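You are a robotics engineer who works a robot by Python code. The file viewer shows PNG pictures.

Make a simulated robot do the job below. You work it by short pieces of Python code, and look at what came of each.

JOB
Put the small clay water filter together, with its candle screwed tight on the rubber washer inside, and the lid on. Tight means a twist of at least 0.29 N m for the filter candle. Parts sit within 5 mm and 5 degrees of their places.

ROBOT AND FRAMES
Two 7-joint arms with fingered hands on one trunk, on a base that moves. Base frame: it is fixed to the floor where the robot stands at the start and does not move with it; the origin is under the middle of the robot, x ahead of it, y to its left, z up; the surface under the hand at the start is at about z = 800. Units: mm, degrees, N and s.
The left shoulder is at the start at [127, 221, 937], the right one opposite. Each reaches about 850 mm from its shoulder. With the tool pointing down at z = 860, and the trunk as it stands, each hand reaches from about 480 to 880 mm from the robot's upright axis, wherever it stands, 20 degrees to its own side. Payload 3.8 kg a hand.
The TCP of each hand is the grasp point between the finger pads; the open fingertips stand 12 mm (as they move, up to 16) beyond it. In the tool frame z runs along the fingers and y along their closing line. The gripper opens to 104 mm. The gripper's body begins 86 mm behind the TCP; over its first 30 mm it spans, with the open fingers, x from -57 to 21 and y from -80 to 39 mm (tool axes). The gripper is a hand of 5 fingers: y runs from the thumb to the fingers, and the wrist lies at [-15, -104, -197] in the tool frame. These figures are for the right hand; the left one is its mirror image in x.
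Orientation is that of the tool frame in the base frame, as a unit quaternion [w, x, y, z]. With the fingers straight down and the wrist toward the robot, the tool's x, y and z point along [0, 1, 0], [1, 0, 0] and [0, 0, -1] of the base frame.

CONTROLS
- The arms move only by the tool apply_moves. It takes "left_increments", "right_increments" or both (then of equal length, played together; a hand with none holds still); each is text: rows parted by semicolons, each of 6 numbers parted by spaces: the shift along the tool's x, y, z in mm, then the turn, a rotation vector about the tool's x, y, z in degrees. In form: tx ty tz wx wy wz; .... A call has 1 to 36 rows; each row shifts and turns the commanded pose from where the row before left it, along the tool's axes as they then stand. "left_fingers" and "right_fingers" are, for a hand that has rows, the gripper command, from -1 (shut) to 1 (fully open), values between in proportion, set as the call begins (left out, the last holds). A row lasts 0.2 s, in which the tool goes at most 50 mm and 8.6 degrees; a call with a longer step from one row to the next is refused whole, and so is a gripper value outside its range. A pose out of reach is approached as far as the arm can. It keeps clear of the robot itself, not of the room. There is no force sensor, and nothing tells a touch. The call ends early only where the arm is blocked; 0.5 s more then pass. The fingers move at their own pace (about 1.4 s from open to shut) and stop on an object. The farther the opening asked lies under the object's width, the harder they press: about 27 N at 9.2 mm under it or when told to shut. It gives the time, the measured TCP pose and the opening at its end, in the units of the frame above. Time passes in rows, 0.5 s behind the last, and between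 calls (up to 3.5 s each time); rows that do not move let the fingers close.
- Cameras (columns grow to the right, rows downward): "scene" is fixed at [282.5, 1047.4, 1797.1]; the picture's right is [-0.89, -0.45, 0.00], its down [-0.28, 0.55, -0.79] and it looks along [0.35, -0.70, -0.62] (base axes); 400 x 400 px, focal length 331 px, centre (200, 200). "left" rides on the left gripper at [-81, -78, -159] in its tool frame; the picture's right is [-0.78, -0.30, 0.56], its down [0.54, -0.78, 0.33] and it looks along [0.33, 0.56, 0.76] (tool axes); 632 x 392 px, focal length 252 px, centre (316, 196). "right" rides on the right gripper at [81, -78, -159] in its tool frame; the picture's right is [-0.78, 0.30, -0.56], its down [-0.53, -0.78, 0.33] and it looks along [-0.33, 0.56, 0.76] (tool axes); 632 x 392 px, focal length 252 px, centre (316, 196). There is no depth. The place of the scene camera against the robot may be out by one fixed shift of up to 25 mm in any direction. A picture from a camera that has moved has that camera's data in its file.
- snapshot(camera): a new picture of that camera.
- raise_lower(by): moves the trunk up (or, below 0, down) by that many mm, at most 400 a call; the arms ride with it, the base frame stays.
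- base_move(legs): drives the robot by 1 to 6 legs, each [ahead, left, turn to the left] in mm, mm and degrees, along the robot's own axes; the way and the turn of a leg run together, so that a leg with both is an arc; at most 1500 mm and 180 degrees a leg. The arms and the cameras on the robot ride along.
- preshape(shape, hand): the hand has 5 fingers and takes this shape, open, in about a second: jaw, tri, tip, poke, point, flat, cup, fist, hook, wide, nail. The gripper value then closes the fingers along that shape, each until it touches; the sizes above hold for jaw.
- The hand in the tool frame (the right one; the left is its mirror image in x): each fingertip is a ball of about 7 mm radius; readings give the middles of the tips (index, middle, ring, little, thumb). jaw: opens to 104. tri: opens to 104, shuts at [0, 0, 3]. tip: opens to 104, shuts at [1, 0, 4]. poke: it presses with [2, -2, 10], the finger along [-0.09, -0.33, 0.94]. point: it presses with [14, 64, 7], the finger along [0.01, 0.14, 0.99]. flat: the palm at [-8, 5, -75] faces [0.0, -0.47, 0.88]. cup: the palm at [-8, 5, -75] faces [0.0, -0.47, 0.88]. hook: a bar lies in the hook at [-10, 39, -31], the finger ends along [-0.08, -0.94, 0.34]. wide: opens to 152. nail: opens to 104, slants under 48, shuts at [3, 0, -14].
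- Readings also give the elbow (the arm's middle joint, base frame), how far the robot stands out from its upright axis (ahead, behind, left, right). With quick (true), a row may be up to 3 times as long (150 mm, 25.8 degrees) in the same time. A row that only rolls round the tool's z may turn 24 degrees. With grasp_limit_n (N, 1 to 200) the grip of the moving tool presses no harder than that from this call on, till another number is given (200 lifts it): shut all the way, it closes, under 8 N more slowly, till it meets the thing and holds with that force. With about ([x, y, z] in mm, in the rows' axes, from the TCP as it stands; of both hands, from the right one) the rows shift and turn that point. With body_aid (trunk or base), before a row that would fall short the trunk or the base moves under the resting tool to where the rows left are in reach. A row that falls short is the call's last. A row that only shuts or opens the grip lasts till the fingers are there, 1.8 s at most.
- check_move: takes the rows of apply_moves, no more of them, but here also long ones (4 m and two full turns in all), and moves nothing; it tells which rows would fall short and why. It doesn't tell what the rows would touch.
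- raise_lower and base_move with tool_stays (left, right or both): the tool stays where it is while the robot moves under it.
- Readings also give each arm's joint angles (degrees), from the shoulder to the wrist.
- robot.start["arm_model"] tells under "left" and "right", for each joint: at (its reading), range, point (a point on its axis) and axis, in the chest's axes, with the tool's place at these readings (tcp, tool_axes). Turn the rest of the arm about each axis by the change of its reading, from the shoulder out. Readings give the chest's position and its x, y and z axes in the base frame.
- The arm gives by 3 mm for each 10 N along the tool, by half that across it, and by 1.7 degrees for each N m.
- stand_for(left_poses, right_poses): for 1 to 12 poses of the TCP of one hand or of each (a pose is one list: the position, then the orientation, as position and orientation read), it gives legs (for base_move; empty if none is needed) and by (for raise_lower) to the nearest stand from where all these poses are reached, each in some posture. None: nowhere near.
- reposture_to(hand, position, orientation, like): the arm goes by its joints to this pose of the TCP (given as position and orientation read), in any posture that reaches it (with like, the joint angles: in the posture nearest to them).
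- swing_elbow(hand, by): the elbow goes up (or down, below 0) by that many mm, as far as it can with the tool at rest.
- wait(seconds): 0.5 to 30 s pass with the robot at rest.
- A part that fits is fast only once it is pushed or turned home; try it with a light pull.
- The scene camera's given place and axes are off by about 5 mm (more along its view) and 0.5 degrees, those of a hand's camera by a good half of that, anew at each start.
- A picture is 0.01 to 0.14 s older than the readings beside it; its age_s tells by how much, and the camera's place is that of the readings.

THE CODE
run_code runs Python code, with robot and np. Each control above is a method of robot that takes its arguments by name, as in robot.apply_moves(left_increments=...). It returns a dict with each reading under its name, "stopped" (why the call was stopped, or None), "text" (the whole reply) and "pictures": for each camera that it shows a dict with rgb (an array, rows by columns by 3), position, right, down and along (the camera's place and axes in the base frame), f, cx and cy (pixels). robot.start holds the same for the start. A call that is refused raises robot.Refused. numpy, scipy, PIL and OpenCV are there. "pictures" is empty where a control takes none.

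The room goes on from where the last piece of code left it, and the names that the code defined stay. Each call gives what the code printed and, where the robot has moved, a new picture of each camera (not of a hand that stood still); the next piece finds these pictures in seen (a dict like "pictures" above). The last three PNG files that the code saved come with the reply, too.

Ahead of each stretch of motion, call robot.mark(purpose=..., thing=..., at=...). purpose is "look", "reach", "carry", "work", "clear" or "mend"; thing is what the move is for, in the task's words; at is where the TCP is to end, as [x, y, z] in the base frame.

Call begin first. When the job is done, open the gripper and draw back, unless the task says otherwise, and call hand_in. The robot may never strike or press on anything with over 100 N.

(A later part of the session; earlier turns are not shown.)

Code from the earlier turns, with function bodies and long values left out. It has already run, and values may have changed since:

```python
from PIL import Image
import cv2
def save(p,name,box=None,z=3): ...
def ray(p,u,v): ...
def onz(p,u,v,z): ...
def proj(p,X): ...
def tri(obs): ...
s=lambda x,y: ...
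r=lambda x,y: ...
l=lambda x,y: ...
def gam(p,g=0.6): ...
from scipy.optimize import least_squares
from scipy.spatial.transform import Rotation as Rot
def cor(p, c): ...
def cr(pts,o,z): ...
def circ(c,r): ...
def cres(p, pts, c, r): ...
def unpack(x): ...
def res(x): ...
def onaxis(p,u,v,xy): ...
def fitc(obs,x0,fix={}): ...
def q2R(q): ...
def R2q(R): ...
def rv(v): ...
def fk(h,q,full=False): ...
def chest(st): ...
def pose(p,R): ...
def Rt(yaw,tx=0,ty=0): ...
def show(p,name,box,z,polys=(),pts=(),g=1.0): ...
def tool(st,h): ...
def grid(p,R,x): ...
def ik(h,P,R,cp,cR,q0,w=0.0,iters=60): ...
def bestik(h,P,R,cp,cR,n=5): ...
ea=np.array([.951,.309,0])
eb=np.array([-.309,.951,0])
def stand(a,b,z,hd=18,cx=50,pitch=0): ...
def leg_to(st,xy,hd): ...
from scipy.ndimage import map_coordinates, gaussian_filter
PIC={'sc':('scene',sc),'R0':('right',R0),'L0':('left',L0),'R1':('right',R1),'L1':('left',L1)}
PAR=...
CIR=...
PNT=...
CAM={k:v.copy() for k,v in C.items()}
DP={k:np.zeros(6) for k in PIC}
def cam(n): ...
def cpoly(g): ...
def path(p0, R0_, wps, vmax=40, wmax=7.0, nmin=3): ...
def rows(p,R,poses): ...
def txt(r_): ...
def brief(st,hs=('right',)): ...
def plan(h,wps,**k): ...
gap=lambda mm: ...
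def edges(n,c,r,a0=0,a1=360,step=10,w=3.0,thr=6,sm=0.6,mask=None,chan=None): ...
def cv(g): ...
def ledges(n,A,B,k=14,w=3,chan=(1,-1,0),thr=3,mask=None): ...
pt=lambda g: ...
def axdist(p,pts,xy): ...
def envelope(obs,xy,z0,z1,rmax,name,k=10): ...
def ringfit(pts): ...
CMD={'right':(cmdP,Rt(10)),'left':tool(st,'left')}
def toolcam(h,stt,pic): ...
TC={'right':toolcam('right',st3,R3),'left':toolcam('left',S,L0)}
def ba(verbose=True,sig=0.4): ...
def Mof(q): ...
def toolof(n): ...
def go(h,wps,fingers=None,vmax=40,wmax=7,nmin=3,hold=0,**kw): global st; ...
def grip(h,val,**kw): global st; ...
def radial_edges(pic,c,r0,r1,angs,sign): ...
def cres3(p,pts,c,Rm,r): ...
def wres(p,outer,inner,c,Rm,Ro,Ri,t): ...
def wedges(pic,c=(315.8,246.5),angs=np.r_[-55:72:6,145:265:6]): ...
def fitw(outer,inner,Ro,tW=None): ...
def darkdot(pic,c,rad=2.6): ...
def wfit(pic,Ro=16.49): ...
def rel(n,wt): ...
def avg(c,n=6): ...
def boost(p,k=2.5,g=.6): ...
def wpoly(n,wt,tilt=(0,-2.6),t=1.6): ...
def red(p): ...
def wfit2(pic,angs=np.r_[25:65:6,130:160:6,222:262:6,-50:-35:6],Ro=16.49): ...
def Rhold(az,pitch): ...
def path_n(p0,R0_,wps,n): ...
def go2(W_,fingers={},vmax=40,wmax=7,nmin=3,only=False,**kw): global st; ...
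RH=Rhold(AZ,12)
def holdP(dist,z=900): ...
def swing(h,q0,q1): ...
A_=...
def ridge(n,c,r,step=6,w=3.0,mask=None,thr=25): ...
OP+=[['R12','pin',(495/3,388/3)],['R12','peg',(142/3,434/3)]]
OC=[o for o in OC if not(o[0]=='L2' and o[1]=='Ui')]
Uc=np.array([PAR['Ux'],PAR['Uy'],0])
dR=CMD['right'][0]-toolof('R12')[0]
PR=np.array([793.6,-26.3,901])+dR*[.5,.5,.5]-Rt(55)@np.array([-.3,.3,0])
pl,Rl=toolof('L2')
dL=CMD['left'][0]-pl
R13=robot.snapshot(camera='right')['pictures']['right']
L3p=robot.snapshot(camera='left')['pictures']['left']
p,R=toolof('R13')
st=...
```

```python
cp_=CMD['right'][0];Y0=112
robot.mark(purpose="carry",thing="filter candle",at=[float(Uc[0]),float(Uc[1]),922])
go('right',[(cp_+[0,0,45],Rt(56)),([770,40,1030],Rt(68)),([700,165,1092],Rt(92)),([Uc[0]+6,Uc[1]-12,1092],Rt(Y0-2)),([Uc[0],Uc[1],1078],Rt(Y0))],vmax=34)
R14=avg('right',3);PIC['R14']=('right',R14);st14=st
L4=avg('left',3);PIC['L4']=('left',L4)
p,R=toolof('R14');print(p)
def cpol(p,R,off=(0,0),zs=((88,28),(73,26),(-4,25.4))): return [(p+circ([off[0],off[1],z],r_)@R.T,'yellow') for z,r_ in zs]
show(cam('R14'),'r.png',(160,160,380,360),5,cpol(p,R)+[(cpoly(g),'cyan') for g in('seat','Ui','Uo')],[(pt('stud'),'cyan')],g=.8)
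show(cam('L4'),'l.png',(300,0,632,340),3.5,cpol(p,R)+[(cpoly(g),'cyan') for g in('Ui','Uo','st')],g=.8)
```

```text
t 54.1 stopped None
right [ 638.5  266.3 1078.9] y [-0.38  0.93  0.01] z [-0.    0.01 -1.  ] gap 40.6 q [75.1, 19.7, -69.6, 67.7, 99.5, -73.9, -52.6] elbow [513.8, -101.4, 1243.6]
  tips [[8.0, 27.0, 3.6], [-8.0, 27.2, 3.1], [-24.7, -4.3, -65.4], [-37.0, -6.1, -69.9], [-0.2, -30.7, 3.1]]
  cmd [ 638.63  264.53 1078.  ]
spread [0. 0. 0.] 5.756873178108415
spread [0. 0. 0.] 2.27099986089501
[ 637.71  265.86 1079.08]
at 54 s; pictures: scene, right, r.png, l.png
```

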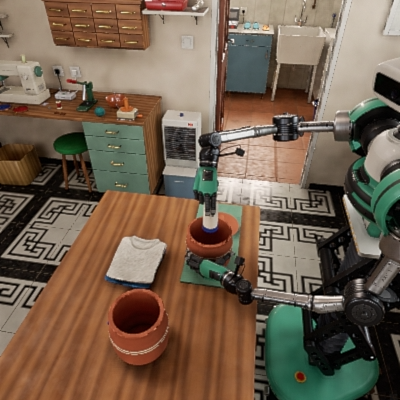

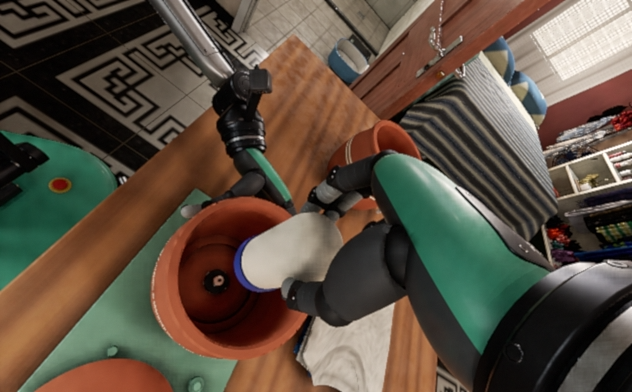

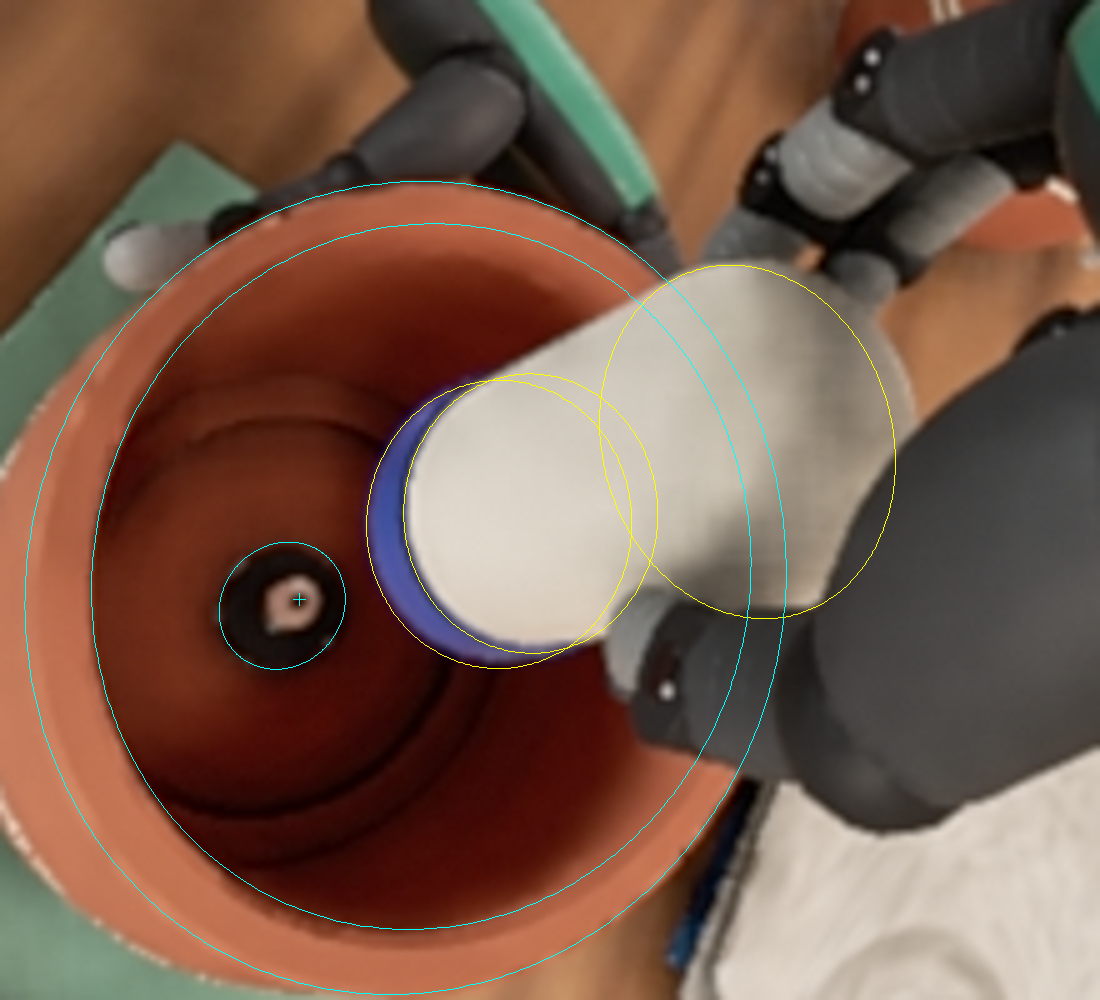

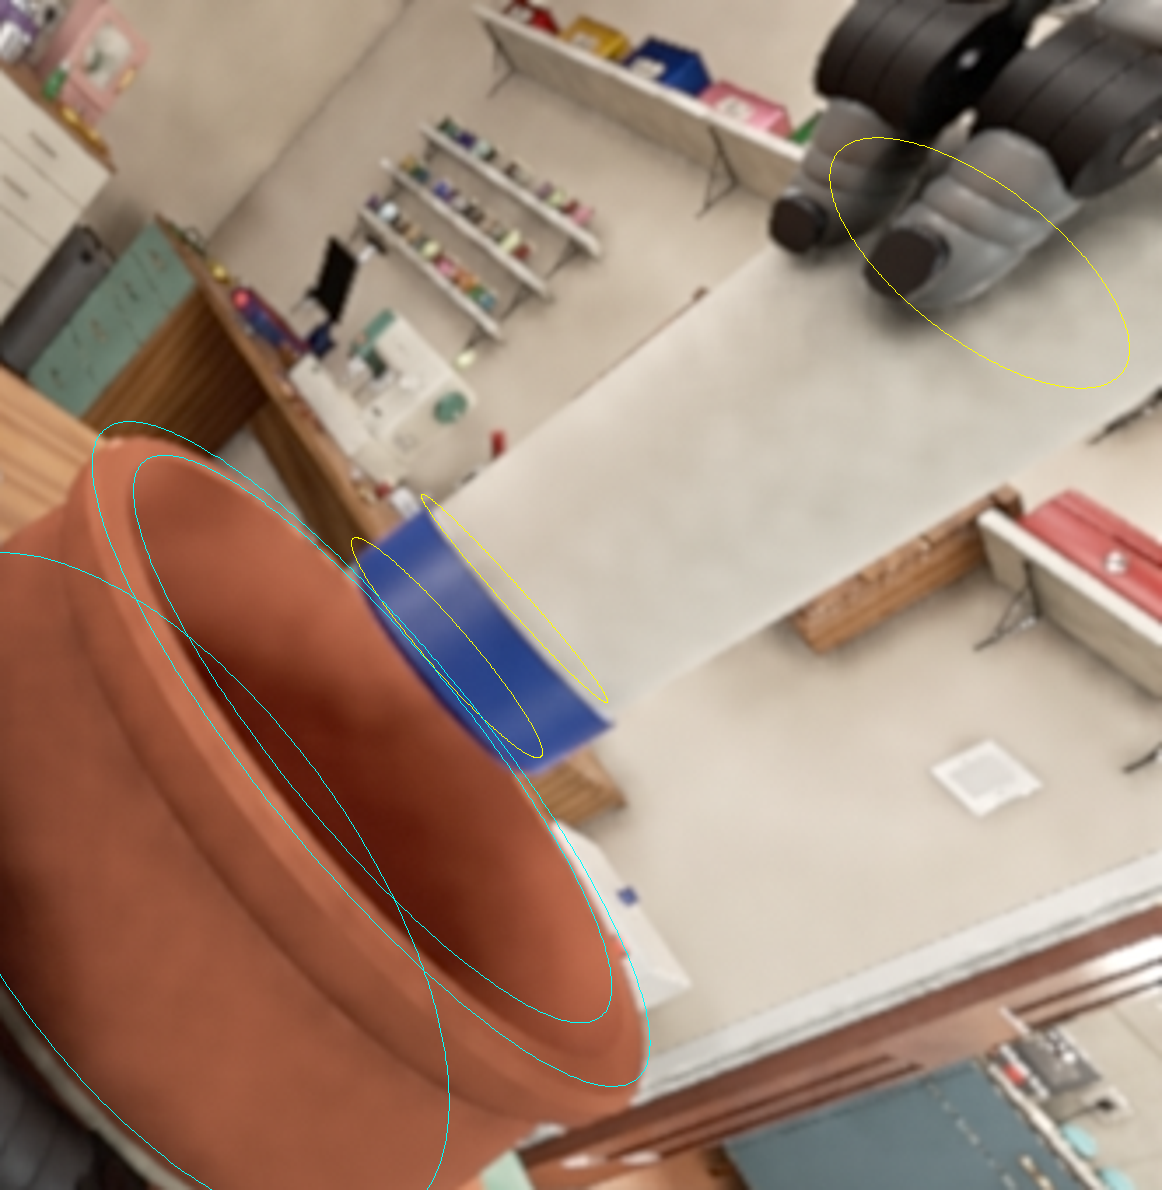

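```python
PAR.update(Vx=PAR['Ux'],Vy=PAR['Uy'])
CIR.update(Vo=('Vx','Vy','Uz','Uro'),Vi=('Vx','Vy','Uz','Uri'),Vst=('Vx','Vy','stz','str'),Vfr=('Vx','Vy','frz','frr'));PNT['Vstud']=('Vx','Vy','studz')
OC+=[['R14','Vi',edges('R14',*cv('Vi'),step=4,w=2.5,mask=lambda u:u[0]<200 and 240<u[1]<325)],
     ['R13','cb',edges('R13',*cv('cb'),step=8,w=2.5,mask=lambda u:u[0]<256 and 244<u[1],chan=(0,1,-1))],
     ['R13','lid',edges('R13',*cv('lid'),step=10,w=3,chan=(1,-1,0),mask=lambda u:u[1]>150)]]
OP+=[['R14','Vstud',darkdot(R14,(219.8,280.2),1.8)],['R14','c2',(160+180/5,160+141/5)]]
show(cam('R14'),'r.png',(90,330,220,392),9,[(cpoly('lid'),'cyan')],[(pt(g),'yellow') for g in('pin','peg')])
del PIC['L3']
ba()
tcr=cor(TC['right'],CAM['right'])
def incam(pic,name='tmp'):
    PIC[name]=('right',dict(TC['right'],rgb=pic['rgb']));DP.pop(name,None);return name
def candlefit(pic,x0=(0,0,0,0,88)):
    n=incam(pic)
    eb_=edges(n,[x0[0],x0[1],x0[4]],28,step=5,w=3,chan=(-1,0,1),thr=5,mask=lambda u:u[0]<258 and 240<u[1]<300 and (u[0]<243 or u[1]>275))
    ew=edges(n,[x0[0],x0[1],x0[4]-15],26,step=5,w=3,chan=(1,1,0),mask=lambda u:u[0]<262 and 238<u[1] and (u[0]<248 or u[1]>275))
    del PIC[n];return eb_,ew
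for nm_,pic in(('R13',R13),('R14',R14)):
    eb_,ew=candlefit(pic)
    print(nm_,len(eb_),len(ew),fitc([(tcr,eb_)],[0,0,88,28],{2:88}),fitc([(tcr,ew)],[0,0,73,26],{2:73}))
p,R=toolof('R13');print('standing candle in tool',R.T@(np.array([PAR['Cx'],PAR['Cy'],PAR['Cbz']])-p))
p,R=toolof('R14');print('tool',p,R[:,2],'stud',pt('Vstud'))
save(R14,'r2.png',(225,200,350,300),9)
```

```text
Ux 638.4±0.7, Uy 264.7±0.6, Uz 972.6±1.0, Uro 80.7±0.3, Uri 70.4±0.2, seatz 824.2±1.4, seatr 18.1±0.1, studz 841.5±1.4, Ldx 681.7±0.7, Ldy 68.4±0.6, Ldz 821.6±1.2, Ldr 82.4±0.3, Wx 703.7±0.9, Wy -59.6±0.8, Wz 813.2±1.4, Wr 17.1±0.1, Lx 680.9±1.3, Ly 654.8±1.6, Lz 965.1±1.9, Lro 78.0±0.5, Lri 66.3±0.5, matz 806.6±1.7, c1x 647.7±0.8, c1y -112.9±1.2, c2x 500.3±1.1, c2y 336.3±1.1, c3x 692.2±1.3, c3y 398.0±1.2, pegx 619.3±0.8, pegy 132.7±0.8, pegz 818.0±1.4, knz 865.0±1.8, frz 823.7±1.6, frr 55.6±0.3, pinx 723.6±0.9, piny 166.3±1.1, pinz 822.6±1.7, stz 921.3±1.0, str 86.9±0.6, Cx 793.2±1.0, Cy -26.1±0.7, Cbz 813.1±1.3, Cbr 27.6±0.4, Cwz 828.4±1.2, Cwr 25.8±0.4, Vx 638.9±0.9, Vy 263.5±1.0
{'scene': array([ 0.  , -0.49, -0.07,  8.64,  7.55, -7.77]), 'right': array([ 0.42,  0.19,  0.01,  1.98, -1.11,  5.75]), 'left': array([ 0.11, -0.08,  0.23,  3.42, -0.47, -5.54])}
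[('R1', 'Li', 1.2), ('L2', 'Uo', 1.8)]
R13 25 23 (array([ 0.5,  0.6, 88. , 27. ]), 0.07) (array([ 0.4,  0.8, 73. , 25.3]), 0.08)
R14 25 23 (array([ 0.9,  0.4, 88. , 27.3]), 0.07) (array([ 0.8,  0.3, 73. , 25. ]), 0.05)
standing candle in tool [ 0.18  0.86 87.11]
tool [ 637.83  265.68 1078.97] [-0.    0.01 -1.  ] stud [638.85 263.47 841.52]
Traceback (most recent call last):
  File "code55", line 24, in <module>
    save(R14,'r2.png',(225,200,350,300),9)
    ~~~~^^^^^^^^^^^^^^^^^^^^^^^^^^^^^^^^^^
  File "code1", line 10, in save
    im=Image.fromarray(p['rgb'])
TypeError: Cannot handle this data type: (1, 1, 3), <f8
at 54 s; pictures: r.png
```

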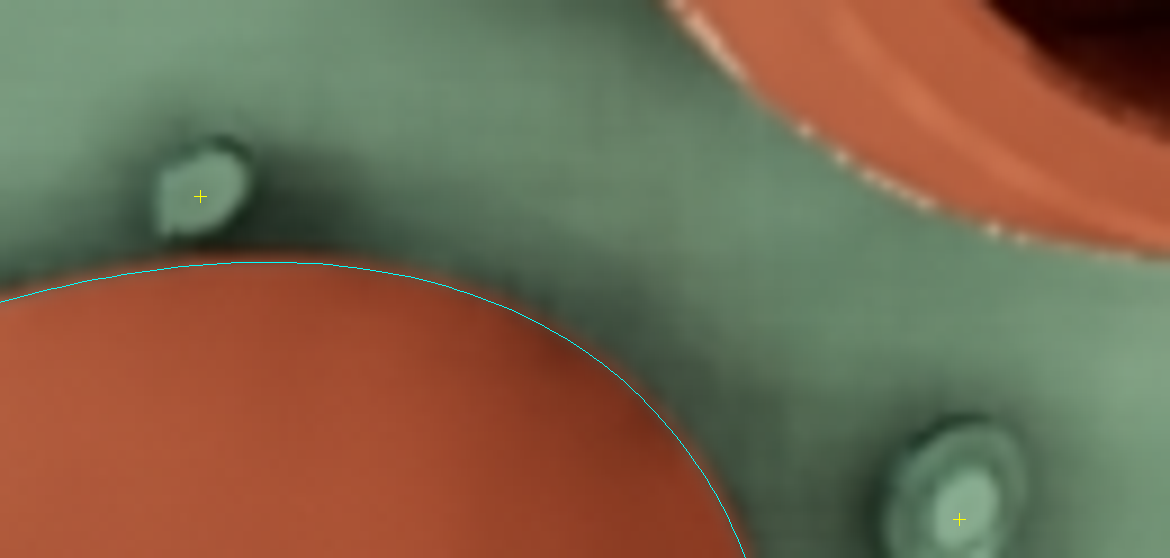

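```python
ft=np.array([0.6,0.5,87.1])
p13,R13t=toolof('R13');cax=R13t.T@np.array([0,0,-1.])   # candle axis in the tool frame
def footoff(n):
    p,R=toolof(n);d=p+R@ft-pt('Vstud');print('foot-stud',d,'axis',(R@cax*57.3)[:2],'tool-cmd',p-CMD['right'][0]);return d,R
d,R=footoff('R14');print(cax*57.3)
tilt=np.cross(R@cax,[0,0,-1.]);Rfix=Rot.from_rotvec(tilt*.6).as_matrix();print(np.degrees(tilt))
cp_,cR_=CMD['right'];Rn=Rfix@cR_
mv=np.array([0,0,10])-d-(Rn-cR_)@ft
go('right',[(cp_+mv*[.9,.9,.5],Rn),(cp_+mv,Rn)],vmax=20)
R15=avg('right',4);PIC['R15']=('right',R15);st15=st
p,R=toolof('R15');footoff('R15')
show(boost(cam('R15'),1.5),'r.png',(120,100,400,392),4,cpol(p,R,(.6,.5),((87.1,27.5),))+[(cpoly(g),'cyan') for g in('Vi','Vo','Vfr')],[(pt('Vstud'),'cyan')])
```

```text
foot-stud [ -2.02   2.94 150.36] axis [-0.11  0.41] tool-cmd [-0.81  1.14  0.97]
[-0.07  0.05 57.3 ]
[-0.41 -0.11 -0.  ]
t 56.7 stopped None
right [640.4 262.9 938.6] y [-0.38  0.93 -0.  ] z [ 0. -0. -1.] gap 39.9 q [64.0, 15.5, -72.7, 56.8, 96.4, -64.6, -64.9] elbow [491.5, -86.3, 1187.1]
  tips [[8.0, 27.0, 3.6], [-8.0, 27.2, 3.1], [-24.7, -4.3, -65.4], [-37.1, -5.2, -69.9], [1.1, -30.2, 2.8]]
  cmd [640.55 261.96 937.64]
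spread [0. 0. 0.] 2.7581120864575657
foot-stud [ 0.08 -2.8  10.05] axis [ 0.05 -0.11] tool-cmd [-0.88 -1.25  1.03]
at 57 s; pictures: scene, right, r.png
```

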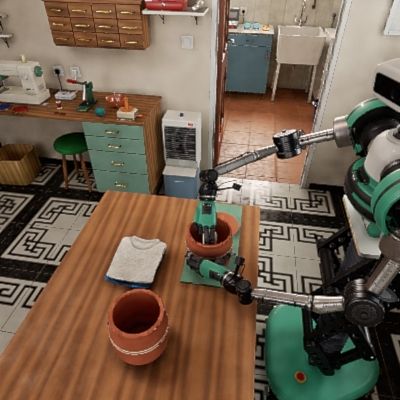

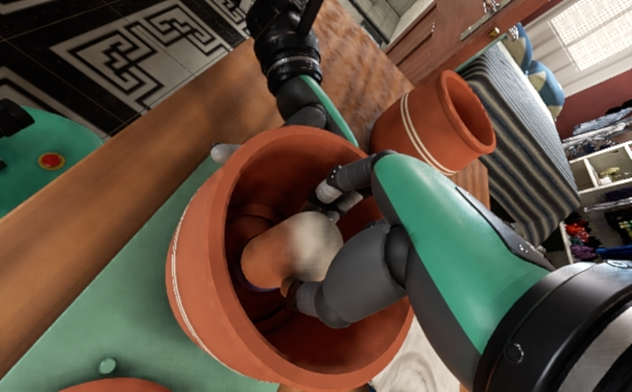

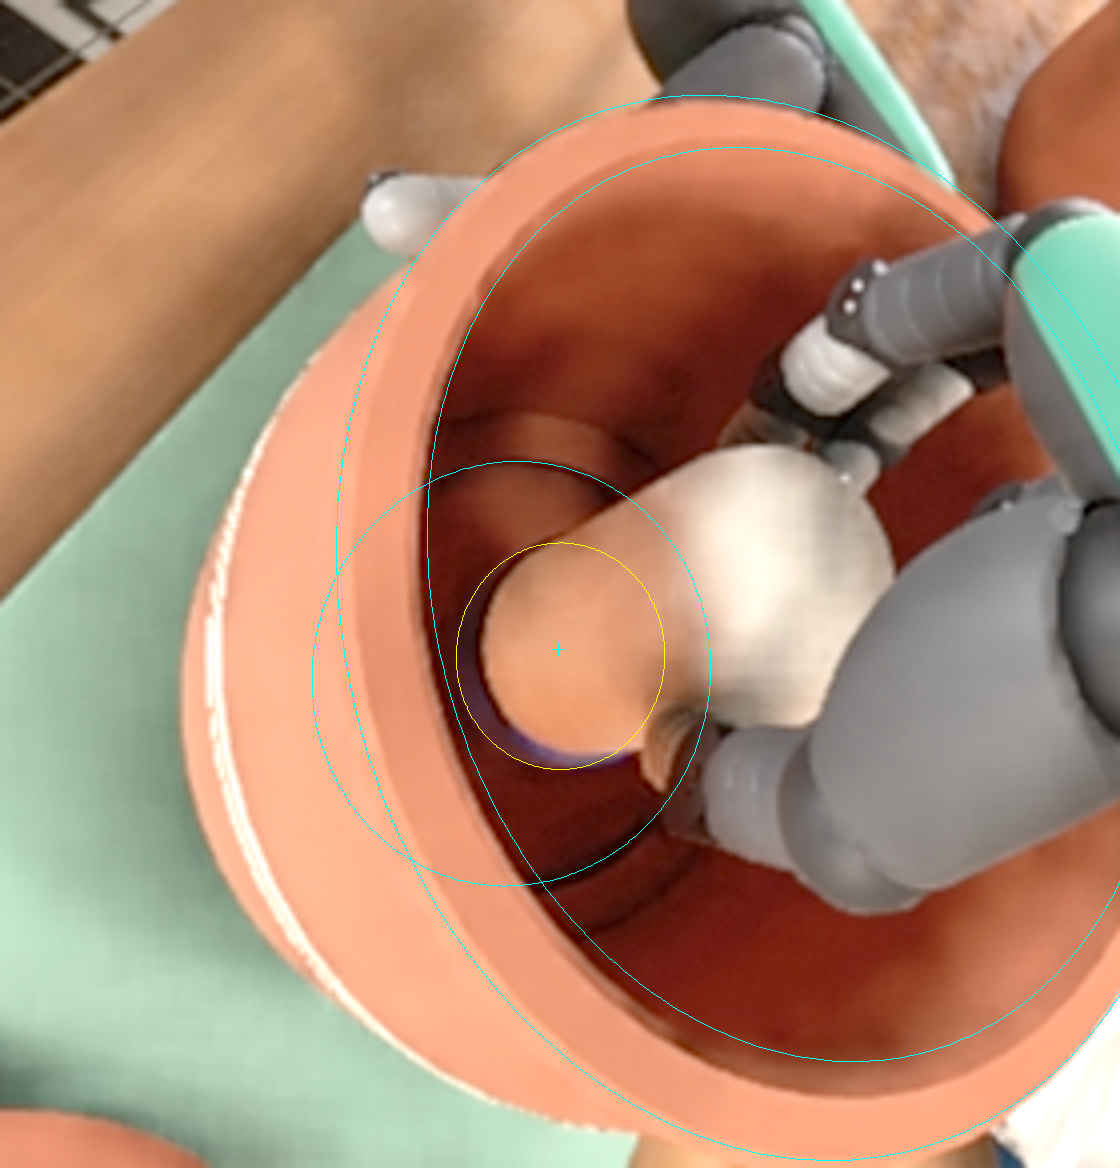

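```python
def valley(n,c,r,step=6,w=3.5,mask=None,thr=2):
    p=cam(n);im=gaussian_filter(PIC[n][1]['rgb'][...,0].astype(float),0.7);out=[];ts=np.arange(-w,w+.01,.1)
    for a in np.radians(np.arange(0,360,step)):
        X=lambda a:np.array([c[0]+r*np.cos(a),c[1]+r*np.sin(a),c[2]])
        u=proj(p,X(a));t=proj(p,X(a+.01))-u;t/=np.linalg.norm(t);nn=np.array([t[1],-t[0]])
        if mask and not mask(u):continue
        pr=np.mean([map_coordinates(im,(u+k*t+ts[:,None]*nn-.5).T[::-1],order=3) for k in(-1.5,0,1.5)],0)
        pr=pr-np.linspace(pr[0],pr[-1],len(pr));i=pr.argmin()
        if 3<i<len(ts)-4 and -pr[i]>thr:out.append(u+ts[i]*nn)
    return np.array(out)
v14=valley('R14',*cv('Vfr'),mask=lambda u:(u[1]<252 and 200<u[0]<237) or (u[1]>297 and 194<u[0]<248))
v15=valley('R15',*cv('Vfr'),step=4,mask=lambda u:(u[1]<228 and 258<u[0]<274) or (u[1]>303 and 258<u[0]<285))
v7=valley('R7',*cv('fr'),mask=lambda u:240<u[0]<292)
print(len(v14),len(v15),len(v7))
OC+=[['R14','Vfr',v14],['R15','Vfr',v15],['R7','fr',v7],['R15','Vi',edges('R15',*cv('Vi'),step=3,w=3.5,mask=lambda u:u[0]<262 and 190<u[1]<340)]]
OP+=[['R14','pin',(90+966/9,330+507/9)]]
ba();d,R=footoff('R15');print(DP['R14'],DP['R15'])
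tcr=cor(TC['right'],CAM['right']);eb_,ew=candlefit(R15);print(fitc([(tcr,ew)],[0,0,73,25],{2:73}),fitc([(tcr,candlefit(R14)[1])],[0,0,73,25],{2:73}))
```

```text
25 15 27
Ux 638.6±0.6, Uy 264.7±0.5, Uz 972.2±0.9, Uro 80.7±0.2, Uri 70.4±0.2, seatz 824.0±1.3, seatr 18.1±0.1, studz 841.3±1.4, Ldx 681.8±0.6, Ldy 68.3±0.6, Ldz 821.5±1.2, Ldr 82.4±0.3, Wx 703.8±0.8, Wy -59.7±0.7, Wz 813.0±1.4, Wr 17.1±0.1, Lx 681.2±1.2, Ly 654.9±1.5, Lz 964.7±1.9, Lro 78.0±0.5, Lri 66.3±0.5, matz 806.2±1.7, c1x 647.9±0.8, c1y -113.1±1.2, c2x 500.5±1.0, c2y 335.9±1.0, c3x 692.4±1.3, c3y 397.9±1.2, pegx 619.4±0.7, pegy 132.7±0.7, pegz 817.8±1.4, knz 864.9±1.8, frz 824.6±1.4, frr 55.1±0.2, pinx 723.7±0.8, piny 166.2±0.8, pinz 822.6±1.6, stz 921.1±1.0, str 86.8±0.6, Cx 793.3±0.9, Cy -26.1±0.6, Cbz 813.0±1.3, Cbr 27.6±0.4, Cwz 828.3±1.2, Cwr 25.8±0.4, Vx 639.1±0.7, Vy 262.7±0.7
{'scene': array([ 0.01, -0.48, -0.07,  8.28,  7.75, -7.73]), 'right': array([ 0.41,  0.18, -0.  ,  2.05, -1.16,  5.88]), 'left': array([ 0.13, -0.07,  0.23,  3.47, -0.34, -5.07])}
[('R1', 'fr', 1.2), ('R1', 'Li', 1.2), ('L2', 'Uo', 1.8)]
foot-stud [-0.12 -1.4  10.18] axis [ 0.08 -0.14] tool-cmd [-0.9  -0.52  0.93]
[-0.06 -0.   -0.02 -0.26  0.42 -0.78] [-0.03 -0.02 -0.03  0.39 -0.47  0.56]
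(array([ 1.4,  0.1, 73. , 24.8]), 0.09) (array([ 0.8,  0.5, 73. , 25.1]), 0.05)
at 57 s; pictures: none, as the robot has not moved
```

```python
cp_,cR_=CMD['right']
go('right',[(cp_+[.3,1.5,-5],cR_),(cp_+[.3,1.5,-14],cR_)],vmax=3)
def dev(h='right',pic=None):
    p,R=tool(st,h);o=[p-CMD[h][0],np.degrees(Rot.from_matrix(R@CMD[h][1].T).as_rotvec())]
    if pic is not None:
        R2_=Mof(pic)@Mof(TC[h]).T;p2=pic['position']-R2_@TC[h]['position'];o+=[p2-CMD[h][0],np.degrees(Rot.from_matrix(R2_@CMD[h][1].T).as_rotvec())]
    print('dev',*o);return o
def cand(pic):
    ew=candlefit(pic)[1];return fitc([(tcr,ew)],[0,0,73,25],{3:25.0}),fitc([(tcr,ew)],[0,0,73,25],{2:73,3:25.0})
R16=avg('right',3);dev(pic=R16);print(cand(R15),cand(R16))
```

```text
t 58.6 stopped None
right [639.9 263.6 922.4] y [-0.38  0.93 -0.  ] z [ 0. -0. -1.] gap 39.8 q [63.0, 14.1, -72.6, 54.1, 96.1, -63.8, -66.8] elbow [487.8, -78.9, 1181.3]
  tips [[8.0, 27.0, 3.6], [-9.4, 27.2, 3.8], [-24.7, -4.3, -65.4], [-37.1, -5.2, -69.9], [0.0, -30.0, 3.9]]
  cmd [640.85 263.46 923.64]
spread [0. 0. 0.] 1.1598302789221897
dev [-0.95  0.14 -1.24] [0.02 0.03 0.01] [-0.27  0.15 -0.42] [ 0.07 -0.1  -0.07]
((array([ 0.7,  0.9, 75.2, 25. ]), 0.09), (array([ 1.2,  0.3, 73. , 25. ]), 0.1)) ((array([ 0.6,  0.4, 74.4, 25. ]), 0.11), (array([ 0.9,  0.1, 73. , 25. ]), 0.11))
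at 59 s; pictures: scene, right
```

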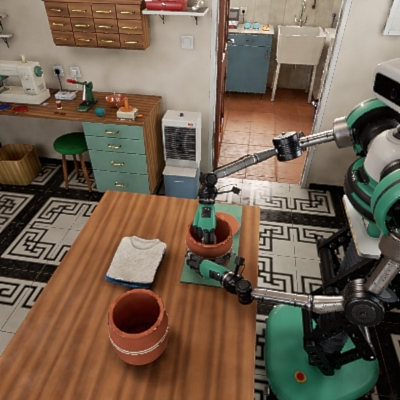

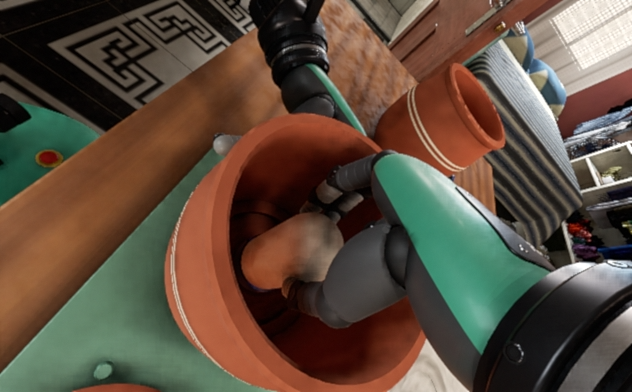

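```python
def pose_from_pot(pic,n='tmp',ref=None):
    # tool position against the pot (rim edge + stripe), orientation from the reading
    PIC[n]=('right',pic);DP[n]=np.zeros(6)
    e1=edges(n,*cv('Vi'),step=3,w=5,mask=lambda u:u[0]<275 and 170<u[1]<350)
    e2=edges(n,*cv('Vo'),step=3,w=5,mask=lambda u:u[1]<160 and 255<u[0]<365,chan=(1,-1,0))
    c=cam(n)
    def r_(x):
        q=dict(c,position=c['position']+x);return np.r_[cres(q,e1,*cv('Vi')),cres(q,e2,*cv('Vo')) if len(e2) else [],x/10]
    f=least_squares(r_,np.zeros(3),loss='soft_l1',f_scale=.4);p,R=toolof(n);del PIC[n],DP[n];return p+f.x
print(pose_from_pot(R15),pose_from_pot(R16))
cp_,cR_=CMD['right']
go('right',[(cp_+[0,0,-5],cR_)],vmax=2)
R17=avg('right',3);dev(pic=R17);print(cand(R17),pose_from_pot(R17))
```

```text
[639.45 261.7  938.36] [639.93 263.93 923.77]
t 59.9 stopped None
right [641.1 265.  922.9] y [-0.37  0.93 -0.  ] z [ 0. -0. -1.] gap 39.8 q [62.8, 13.9, -72.5, 53.9, 96.0, -63.6, -67.0] elbow [490.1, -76.1, 1180.7]
  tips [[8.0, 27.0, 3.6], [-9.4, 27.2, 3.8], [-24.7, -4.3, -65.4], [-37.1, -5.2, -69.9], [-0.1, -30.8, 2.5]]
  cmd [640.85 263.46 918.64]
spread [0. 0. 0.] 3.8814060235092724
dev [0.25 1.54 4.26] [ 0.18 -0.18 -0.1 ] [-1.75 -0.13  2.66] [ 0.18 -0.19  0.06]
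((array([ 1. , -0.2, 72.5, 25. ]), 0.1), (array([ 0.8, -0.1, 73. , 25. ]), 0.1)) [639.78 263.9  923.03]
at 60 s; pictures: scene
```

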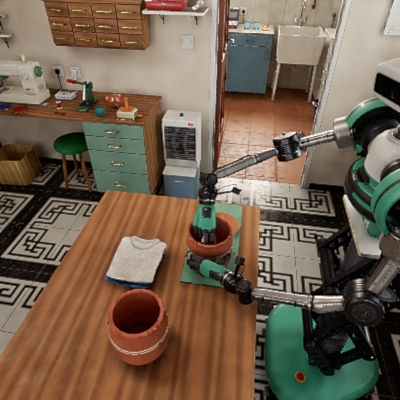

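```python
def rollrows(deg,step=13):
    n=int(np.ceil(abs(deg)/step))+1
    w=np.minimum(1,np.minimum(np.arange(n)+1,n-np.arange(n))/2.);return np.c_[np.zeros((n,5)),w/w.sum()*deg]
def roll(deg,step=13,fingers=None,pre=None,**kw):
    # positive = about tool +z (down) = clockwise seen from above
    global st
    r_=rollrows(deg,step)
    if pre is not None:r_=np.vstack([pre,r_])
    a={'right_increments':txt(r_)};c=robot.check_move(**a)
    if not c['text'].startswith('every row is in reach'): raise Exception(c['text'])
    if fingers is not None:a['right_fingers']=fingers
    st=robot.apply_moves(**a,**kw);p,R=CMD['right']
    for r1 in r_:p=p+R@r1[:3];R=R@rv(r1[3:])
    CMD['right']=(p,R);brief(st);print('  yaw',round(np.degrees(np.arctan2(R[1,1],R[0,1])),1),'cmd',p)
print(robot.check_move(right_increments=txt(rollrows(165)))['text'])
robot.mark(purpose="work",thing="filter candle",at=[639.,263.,918.])
roll(140)
R18=avg('right',3);dev(pic=R18);print(cand(R18),pose_from_pot(R18))
```

```text
every row is in reach
right fingertips at the last pose, as now bent (base frame): [[664.0, 247.0, 915.0], [650.0, 236.0, 915.0], [618.0, 252.0, 985.0], [608.0, 245.0, 989.0], [622.0, 288.0, 915.0]]
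t 62.6 stopped None
right [641.  260.1 921. ] y [ 0.89 -0.47  0.01] z [ 0.   -0.01 -1.  ] gap 39.9 q [54.6, 0.2, -71.9, 65.6, 13.9, -98.4, 103.0] elbow [448.7, -15.1, 1141.6]
  tips [[8.0, 27.0, 3.6], [-9.4, 27.2, 3.8], [-24.7, -4.3, -65.4], [-37.1, -5.2, -69.9], [-0.1, -30.8, 2.5]]
  yaw -28.0 cmd [640.85 263.46 918.64]
spread [0. 0. 0.] 6.070293019682672
dev [ 0.15 -3.36  2.36] [-0.05 -0.11  0.26] [-0.82 -1.93  3.44] [-0.   -0.14  0.12]
((array([ 0.6, -0.5, 73.8, 25. ]), 0.08), (array([ 0.8, -0.6, 73. , 25. ]), 0.08)) [639.08 261.27 923.09]
at 63 s; pictures: scene, right
```

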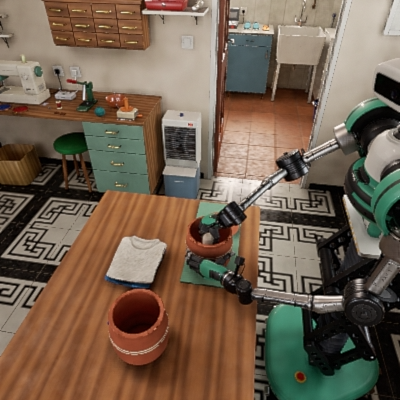

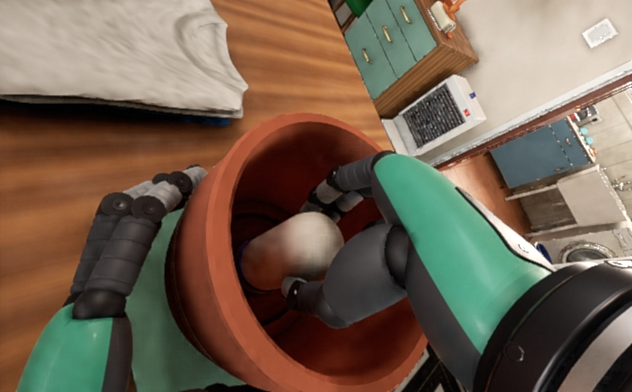

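```python
cp_,cR_=CMD['right']
go('right',[(cp_+[-.5,-.5,7],cR_)],vmax=4,nmin=2)
R19=avg('right',3);dev(pic=R19);print(cand(R19),pose_from_pot(R19))
```

```text
t 63.7 stopped None
right [640.5 261.2 922.8] y [ 0.88 -0.47  0.  ] z [ 0.   -0.01 -1.  ] gap 39.5 q [54.5, 0.3, -71.8, 66.1, 13.9, -99.0, 102.9] elbow [448.2, -17.9, 1141.9]
  tips [[9.8, 28.0, 4.8], [-9.4, 27.2, 3.8], [-24.7, -4.3, -65.4], [-37.1, -5.2, -69.9], [0.5, -29.7, 3.1]]
  cmd [640.35 262.96 925.64]
spread [0. 0. 0.] 3.581561144919043
dev [ 0.15 -1.76 -2.84] [-0.11 -0.01  0.1 ] [-1.13 -1.33 -2.58] [-0.11  0.09  0.07]
((array([ 2.2, -0.4, 72.2, 25. ]), 0.06), (array([ 2. , -0.2, 73. , 25. ]), 0.07)) [638.42 260.76 923.87]
at 64 s; pictures: scene
```

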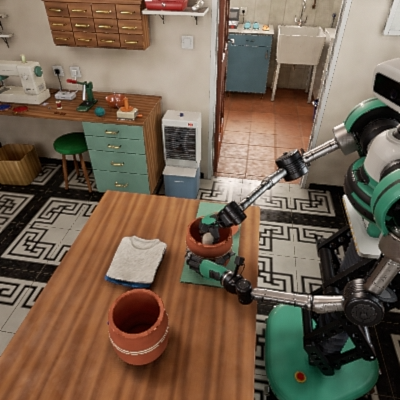

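```python
roll(-152,step=20,fingers=gap(60),pre=np.array([[0,0,1.3,0,0,0],[0,0,1.3,0,0,0]]))
R20=avg('right',2);dev(pic=R20);print(cand(R20),pose_from_pot(R20))
grip('right',-1,grasp_limit_n=18)
R21=avg('right',2);dev(pic=R21);print(cand(R21),pose_from_pot(R21))
roll(80,step=13)
R22=avg('right',2);dev(pic=R22);print(cand(R22),pose_from_pot(R22))
```

```text
t 66.4 stopped None
right [638.9 262.3 922.8] y [-0.56  0.83  0.  ] z [-0. -0. -1.] gap 60.3 q [66.3, 7.6, -74.7, 41.2, 102.9, -71.8, -83.7] elbow [489.7, -44.5, 1193.2]
  tips [[9.2, 36.8, 2.9], [-8.6, 37.6, 4.0], [-24.1, -6.6, -55.6], [-36.4, -7.7, -61.3], [0.2, -37.8, 2.8]]
  yaw 124.0 cmd [640.35 262.95 923.04]
spread [0. 0. 0.] 1.241303522991475
dev [-1.45 -0.65 -0.24] [0.21 0.18 0.33] [ 0.26  0.28 -1.78] [0.17 0.29 0.21]
((array([-0.2, -0.6, 73. , 25. ]), 0.08), (array([-0.2, -0.6, 73. , 25. ]), 0.08)) [638.86 263.68 922.89]
t 67.9 stopped None
right [639.2 261.9 922.6] y [-0.56  0.83 -0.  ] z [-0. -0. -1.] gap 41.6 q [66.3, 7.7, -74.8, 41.3, 102.7, -71.7, -83.4] elbow [488.4, -41.5, 1196.5]
  tips [[9.3, 27.6, 4.0], [-8.7, 27.5, 4.6], [-25.8, -6.5, -59.5], [-35.7, -7.0, -66.1], [-0.5, -29.6, 3.3]]
spread [0. 0. 0.] 2.4045499924653404
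dev [-1.15 -1.05 -0.44] [0.07 0.25 0.19] [ 0.58 -0.61  0.24] [0.08 0.31 0.11]
((array([ 0.3, -0.3, 71.1, 25. ]), 0.08), (array([-0.2,  0.2, 73. , 25. ]), 0.09)) [639.09 263.28 922.72]
t 70.1 stopped None
right [639.3 262.5 922.5] y [0.72 0.69 0.  ] z [ 0.01 -0.   -1.  ] gap 40.7 q [63.6, 24.8, -85.9, 86.2, 38.7, -52.9, 47.1] elbow [491.6, -129.8, 1183.0]
  tips [[9.3, 27.6, 4.0], [-8.3, 27.3, 3.2], [-24.9, -5.1, -65.0], [-36.0, -5.8, -70.0], [-1.8, -29.6, 2.1]]
  yaw 44.0 cmd [640.35 262.95 923.04]
spread [0. 0. 0.] 2.6004316283475415
dev [-1.05 -0.45 -0.54] [ 0.06 -0.35 -0.05] [-0.39  0.02 -1.11] [ 0.01 -0.29 -0.1 ]
((array([-10.2,   8.9, 118.3,  25. ]), 1.0), (array([ 0.8, -1. , 73. , 25. ]), 1.49)) [639.72 264.46 922.14]
at 70 s; pictures: scene, right
```

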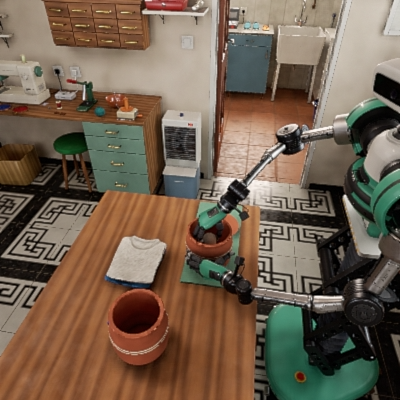

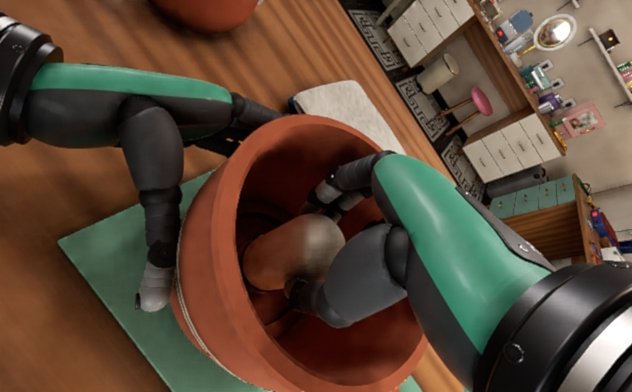

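```python
roll(82,step=13)
R23=avg('right',3);dev(pic=R23);print(cand(R23),pose_from_pot(R23))
def strip(pics,name,box=(230,170,370,330),z=4,k=1.3):
    ims=[Image.fromarray(boost(p,k,.8)['rgb']).crop(box).resize(((box[2]-box[0])*z,(box[3]-box[1])*z),Image.BICUBIC) for p in pics]
    o=Image.new('RGB',(sum(i.width for i in ims),ims[0].height));x=0
    for i in ims:o.paste(i,(x,0));x+=i.width
    o.save(name)
strip([R21,R22,R23],'r.png')
```

```text
t 72.1 stopped None
right [640.9 262.2 921.6] y [ 0.79 -0.61  0.  ] z [ 0. -0. -1.] gap 39.1 q [60.4, -3.1, -78.7, 58.3, 23.8, -100.3, 114.1] elbow [456.2, 3.3, 1168.2]
  tips [[9.3, 27.6, 4.0], [-8.8, 28.3, 4.7], [-24.8, -3.6, -66.6], [-36.0, -5.8, -70.0], [-0.1, -29.9, 3.1]]
  yaw -38.0 cmd [640.35 262.95 923.04]
spread [0. 0. 0.] 4.836481721083615
dev [ 0.55 -0.75 -1.44] [ 0.04 -0.03  0.21] [ 0.58 -1.35 -0.04] [0.14 0.04 0.18]
((array([-10.9,  10.1, 122.5,  25. ]), 1.09), (array([ 1.1, -0.7, 73. , 25. ]), 1.61)) [639.18 262.91 923.32]
at 72 s; pictures: scene, right, r.png
```

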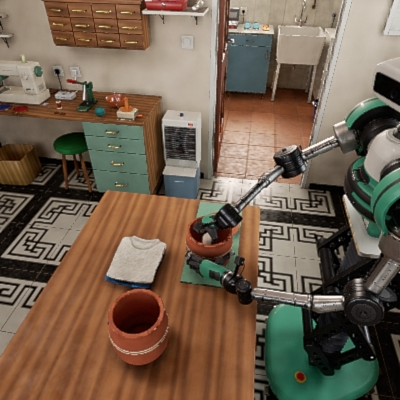

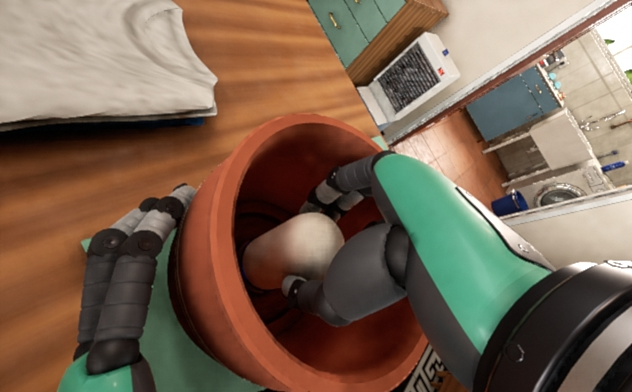

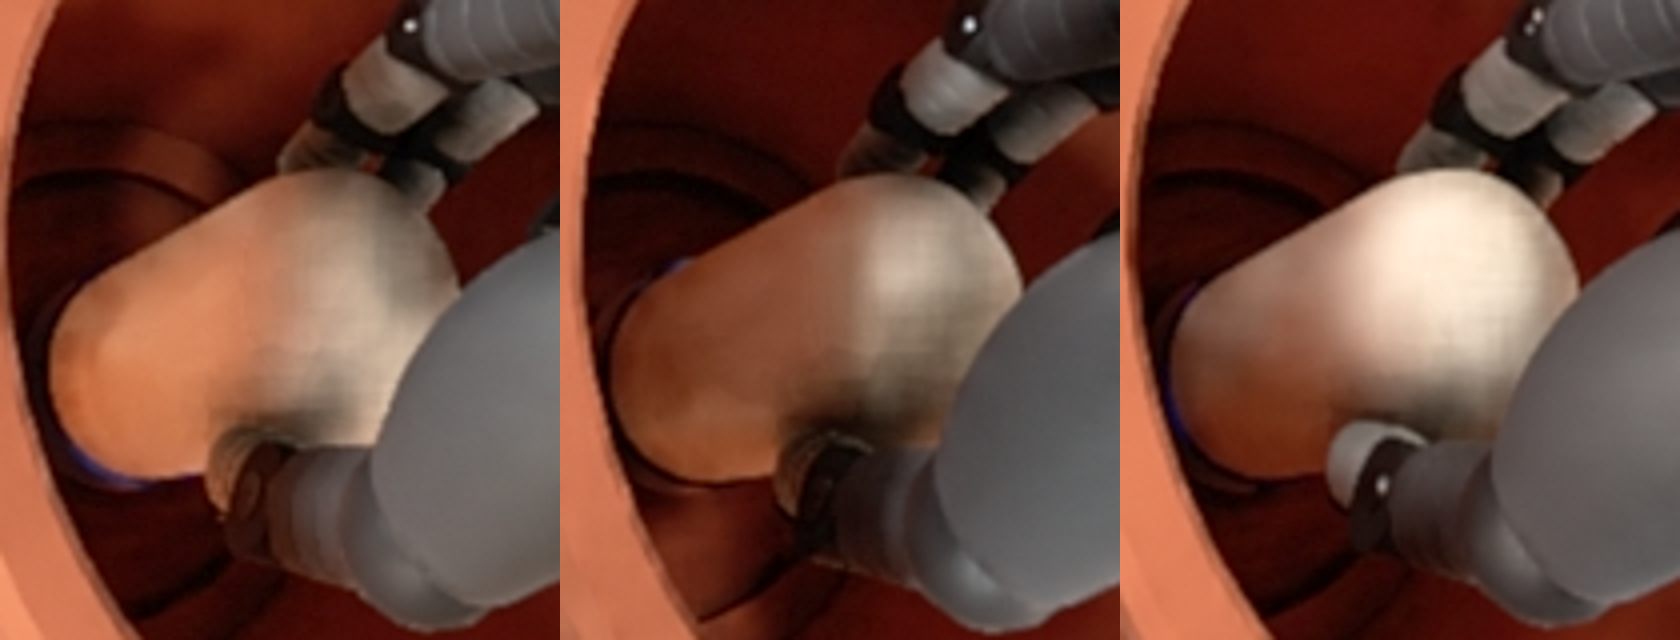

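```python
def spring(a,b,cam_='right'):
    # turn of the tool between two still pictures, from the far background
    g=lambda p:np.clip(p['rgb'].mean(2),0,255).astype(np.uint8)
    ga,gb=g(a),g(b);H,W=ga.shape;vv,uu=np.mgrid[:H,:W]
    d=a['along']+((uu+.5-a['cx'])/a['f'])[...,None]*a['right']+((vv+.5-a['cy'])/a['f'])[...,None]*a['down']
    hand=np.zeros((H,W),np.uint8);cv2.fillPoly(hand,[np.array([(290,195),(330,150),(400,140),(480,180),(560,250),(632,245),(632,392),(420,392),(390,330),(270,350),(265,280)])],1)
    t=(806-a['position'][2])/np.minimum(d[...,2],-1e-3);X=a['position']+d*t[...,None]
    ta,tb=X@ea,X@eb;table=(ta>470)&(ta<1260)&(tb>-350)&(tb<950)
    m=((hand==0)&~table).astype(np.uint8)
    p0=cv2.goodFeaturesToTrack(ga,300,.01,5,mask=m);p1,ok,_=cv2.calcOpticalFlowPyrLK(ga,gb,p0,None,winSize=(13,13),maxLevel=2,criteria=(3,50,.001))
    p0,p1=p0[ok[:,0]==1,0]+.5,p1[ok[:,0]==1,0]+.5
    tcm=TC[cam_];un=lambda p:(lambda v:v/np.linalg.norm(v,axis=1)[:,None])(tcm['along']+np.outer((p[:,0]-316)/a['f'],tcm['right'])+np.outer((p[:,1]-196)/a['f'],tcm['down']))
    A_,B_=un(p0),un(p1)
    f=least_squares(lambda x:((B_@rv(x).T-A_)*a['f']).ravel(),np.zeros(3),loss='cauchy',f_scale=.15)
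    print('spring (deg about tool x,y,z)',f.x.round(3),len(p0),'res',np.median(np.abs(f.fun)).round(3));return f.x
grip('right',gap(60))
R24=avg('right',3);dev(pic=R24);spring(R23,R24);print(pose_from_pot(R24));spring(R18,R19);spring(R20,R21)
```

```text
t 73.6 stopped None
right [639.6 263.6 923.2] y [ 0.79 -0.61  0.  ] z [-0. -0. -1.] gap 61.9 q [60.5, -3.2, -78.6, 58.3, 24.1, -100.4, 114.0] elbow [456.4, 4.3, 1167.4]
  tips [[9.1, 37.1, 4.1], [-8.4, 36.7, 4.1], [-25.1, -7.0, -57.3], [-35.8, -7.5, -61.8], [0.3, -39.0, 2.9]]
spread [0. 0. 0.] 3.902314023313131
dev [-0.75  0.65  0.16] [0.04 0.23 0.31] [-1.98  0.5   0.93] [0.05 0.16 0.23]
spring (deg about tool x,y,z) [ 0.19 -0.11 -0.07] 300 res 0.084
[637.37 264.39 924.03]
spring (deg about tool x,y,z) [ 0.14 -0.16  0.17] 293 res 0.14
spring (deg about tool x,y,z) [0.15 0.01 0.15] 300 res 0.042
at 74 s; pictures: scene, right
```

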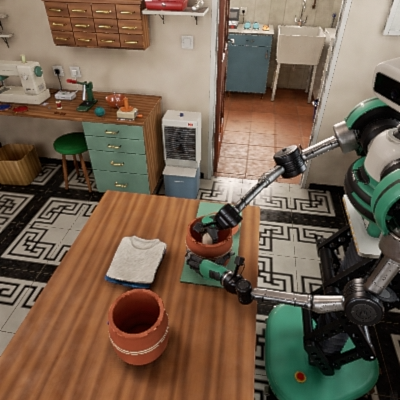

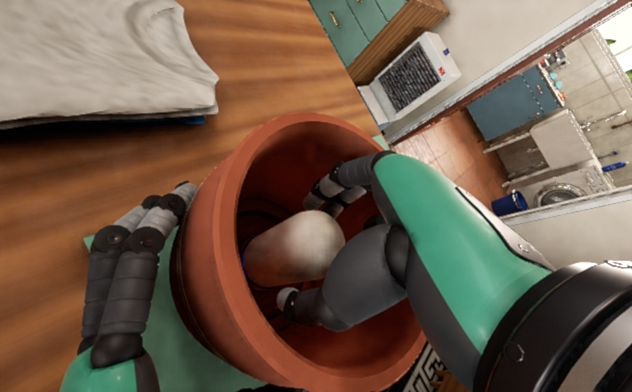

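```python
def stroke(deg=162,limit=18,dz=0.8):
    global A_,B_
    roll(-deg,step=22,pre=np.array([[0,0,dz,0,0,0]]) if dz else None)
    A_=avg('right',2);dev(pic=A_);print('open',cand(A_),pose_from_pot(A_))
    roll(deg,step=15,fingers=-1,pre=np.zeros((1,6)),grasp_limit_n=limit)
    B_=avg('right',3);dev(pic=B_);print('end',pose_from_pot(B_));spring(R24,B_)
stroke()
```

```text
t 76.2 stopped None
right [640.5 265.  921.2] y [-0.57  0.82 -0.  ] z [-0. -0. -1.] gap 61.3 q [68.1, 7.8, -80.0, 40.8, 108.1, -69.8, -84.4] elbow [488.8, -42.1, 1199.5]
  tips [[9.1, 37.1, 4.1], [-8.4, 36.7, 4.1], [-25.3, -6.9, -55.1], [-35.8, -7.5, -61.8], [0.5, -37.9, 2.8]]
  yaw 124.0 cmd [640.35 262.95 922.24]
spread [0. 0. 0.] 2.3068207504520797
dev [ 0.15  2.05 -1.04] [0.07 0.26 0.44] [-0.52  1.58 -1.  ] [0.34 0.2  0.23]
open ((array([ 1.2, -3.2, 71.5, 25. ]), 0.07), (array([ 0.9, -2.9, 73. , 25. ]), 0.08)) [638.02 266.6  921.35]
t 79.8 stopped None
right [642.9 259.6 921.6] y [ 0.79 -0.62  0.01] z [ 0.01 -0.   -1.  ] gap 37.5 q [64.5, -2.2, -85.3, 58.5, 31.6, -98.9, 117.8] elbow [468.9, 4.1, 1181.1]
  tips [[9.3, 26.0, 3.3], [-10.1, 26.1, 5.5], [-25.2, -3.8, -65.7], [-37.4, -6.3, -69.7], [-0.8, -32.4, 3.0]]
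  yaw -38.0 cmd [640.35 262.95 922.24]
spread [0. 0. 0.] 1.3864347895684783
dev [ 2.55 -3.35 -0.64] [ 0.14 -0.24 -0.3 ] [ 1.68 -3.4  -1.21] [ 0.09 -0.1  -0.42]
end [640.2  261.15 921.85]
spring (deg about tool x,y,z) [-0.22  0.23  0.55] 295 res 0.123
at 80 s; pictures: scene, right
```

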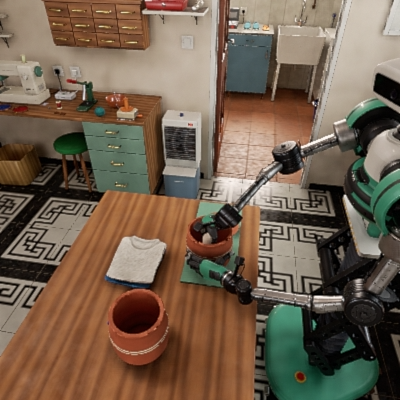

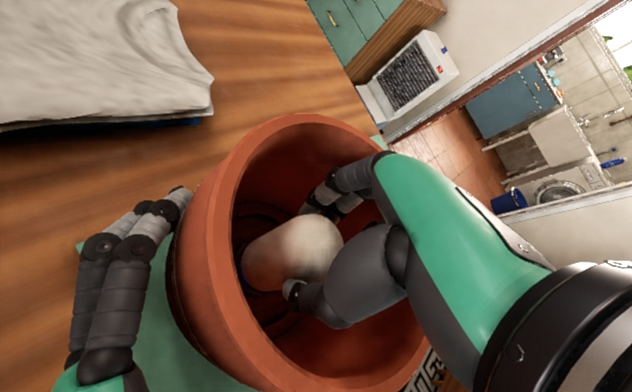

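```python
L5=avg('left',3);PIC['L5']=('left',L5)
save(gam(L5,.7),'l.png',(280,60,560,340),4)
save(gam(L5,1),'l2.png',None,2)
spring(L4,L5,'left');print(st['left_fingertips'],st['left_finger_gap'])
```

```text
spread [0. 0. 0.] 2.8887365621181837
spring (deg about tool x,y,z) [0.03 0.07 0.16] 226 res 0.11
[[-6.3, 76.8, -8.8], [11.3, 75.8, -7.1], [27.5, 73.0, -8.7], [42.8, 67.2, -26.2], [-0.3, -81.2, -12.2]] 141.8
at 80 s; pictures: l.png, l2.png
```

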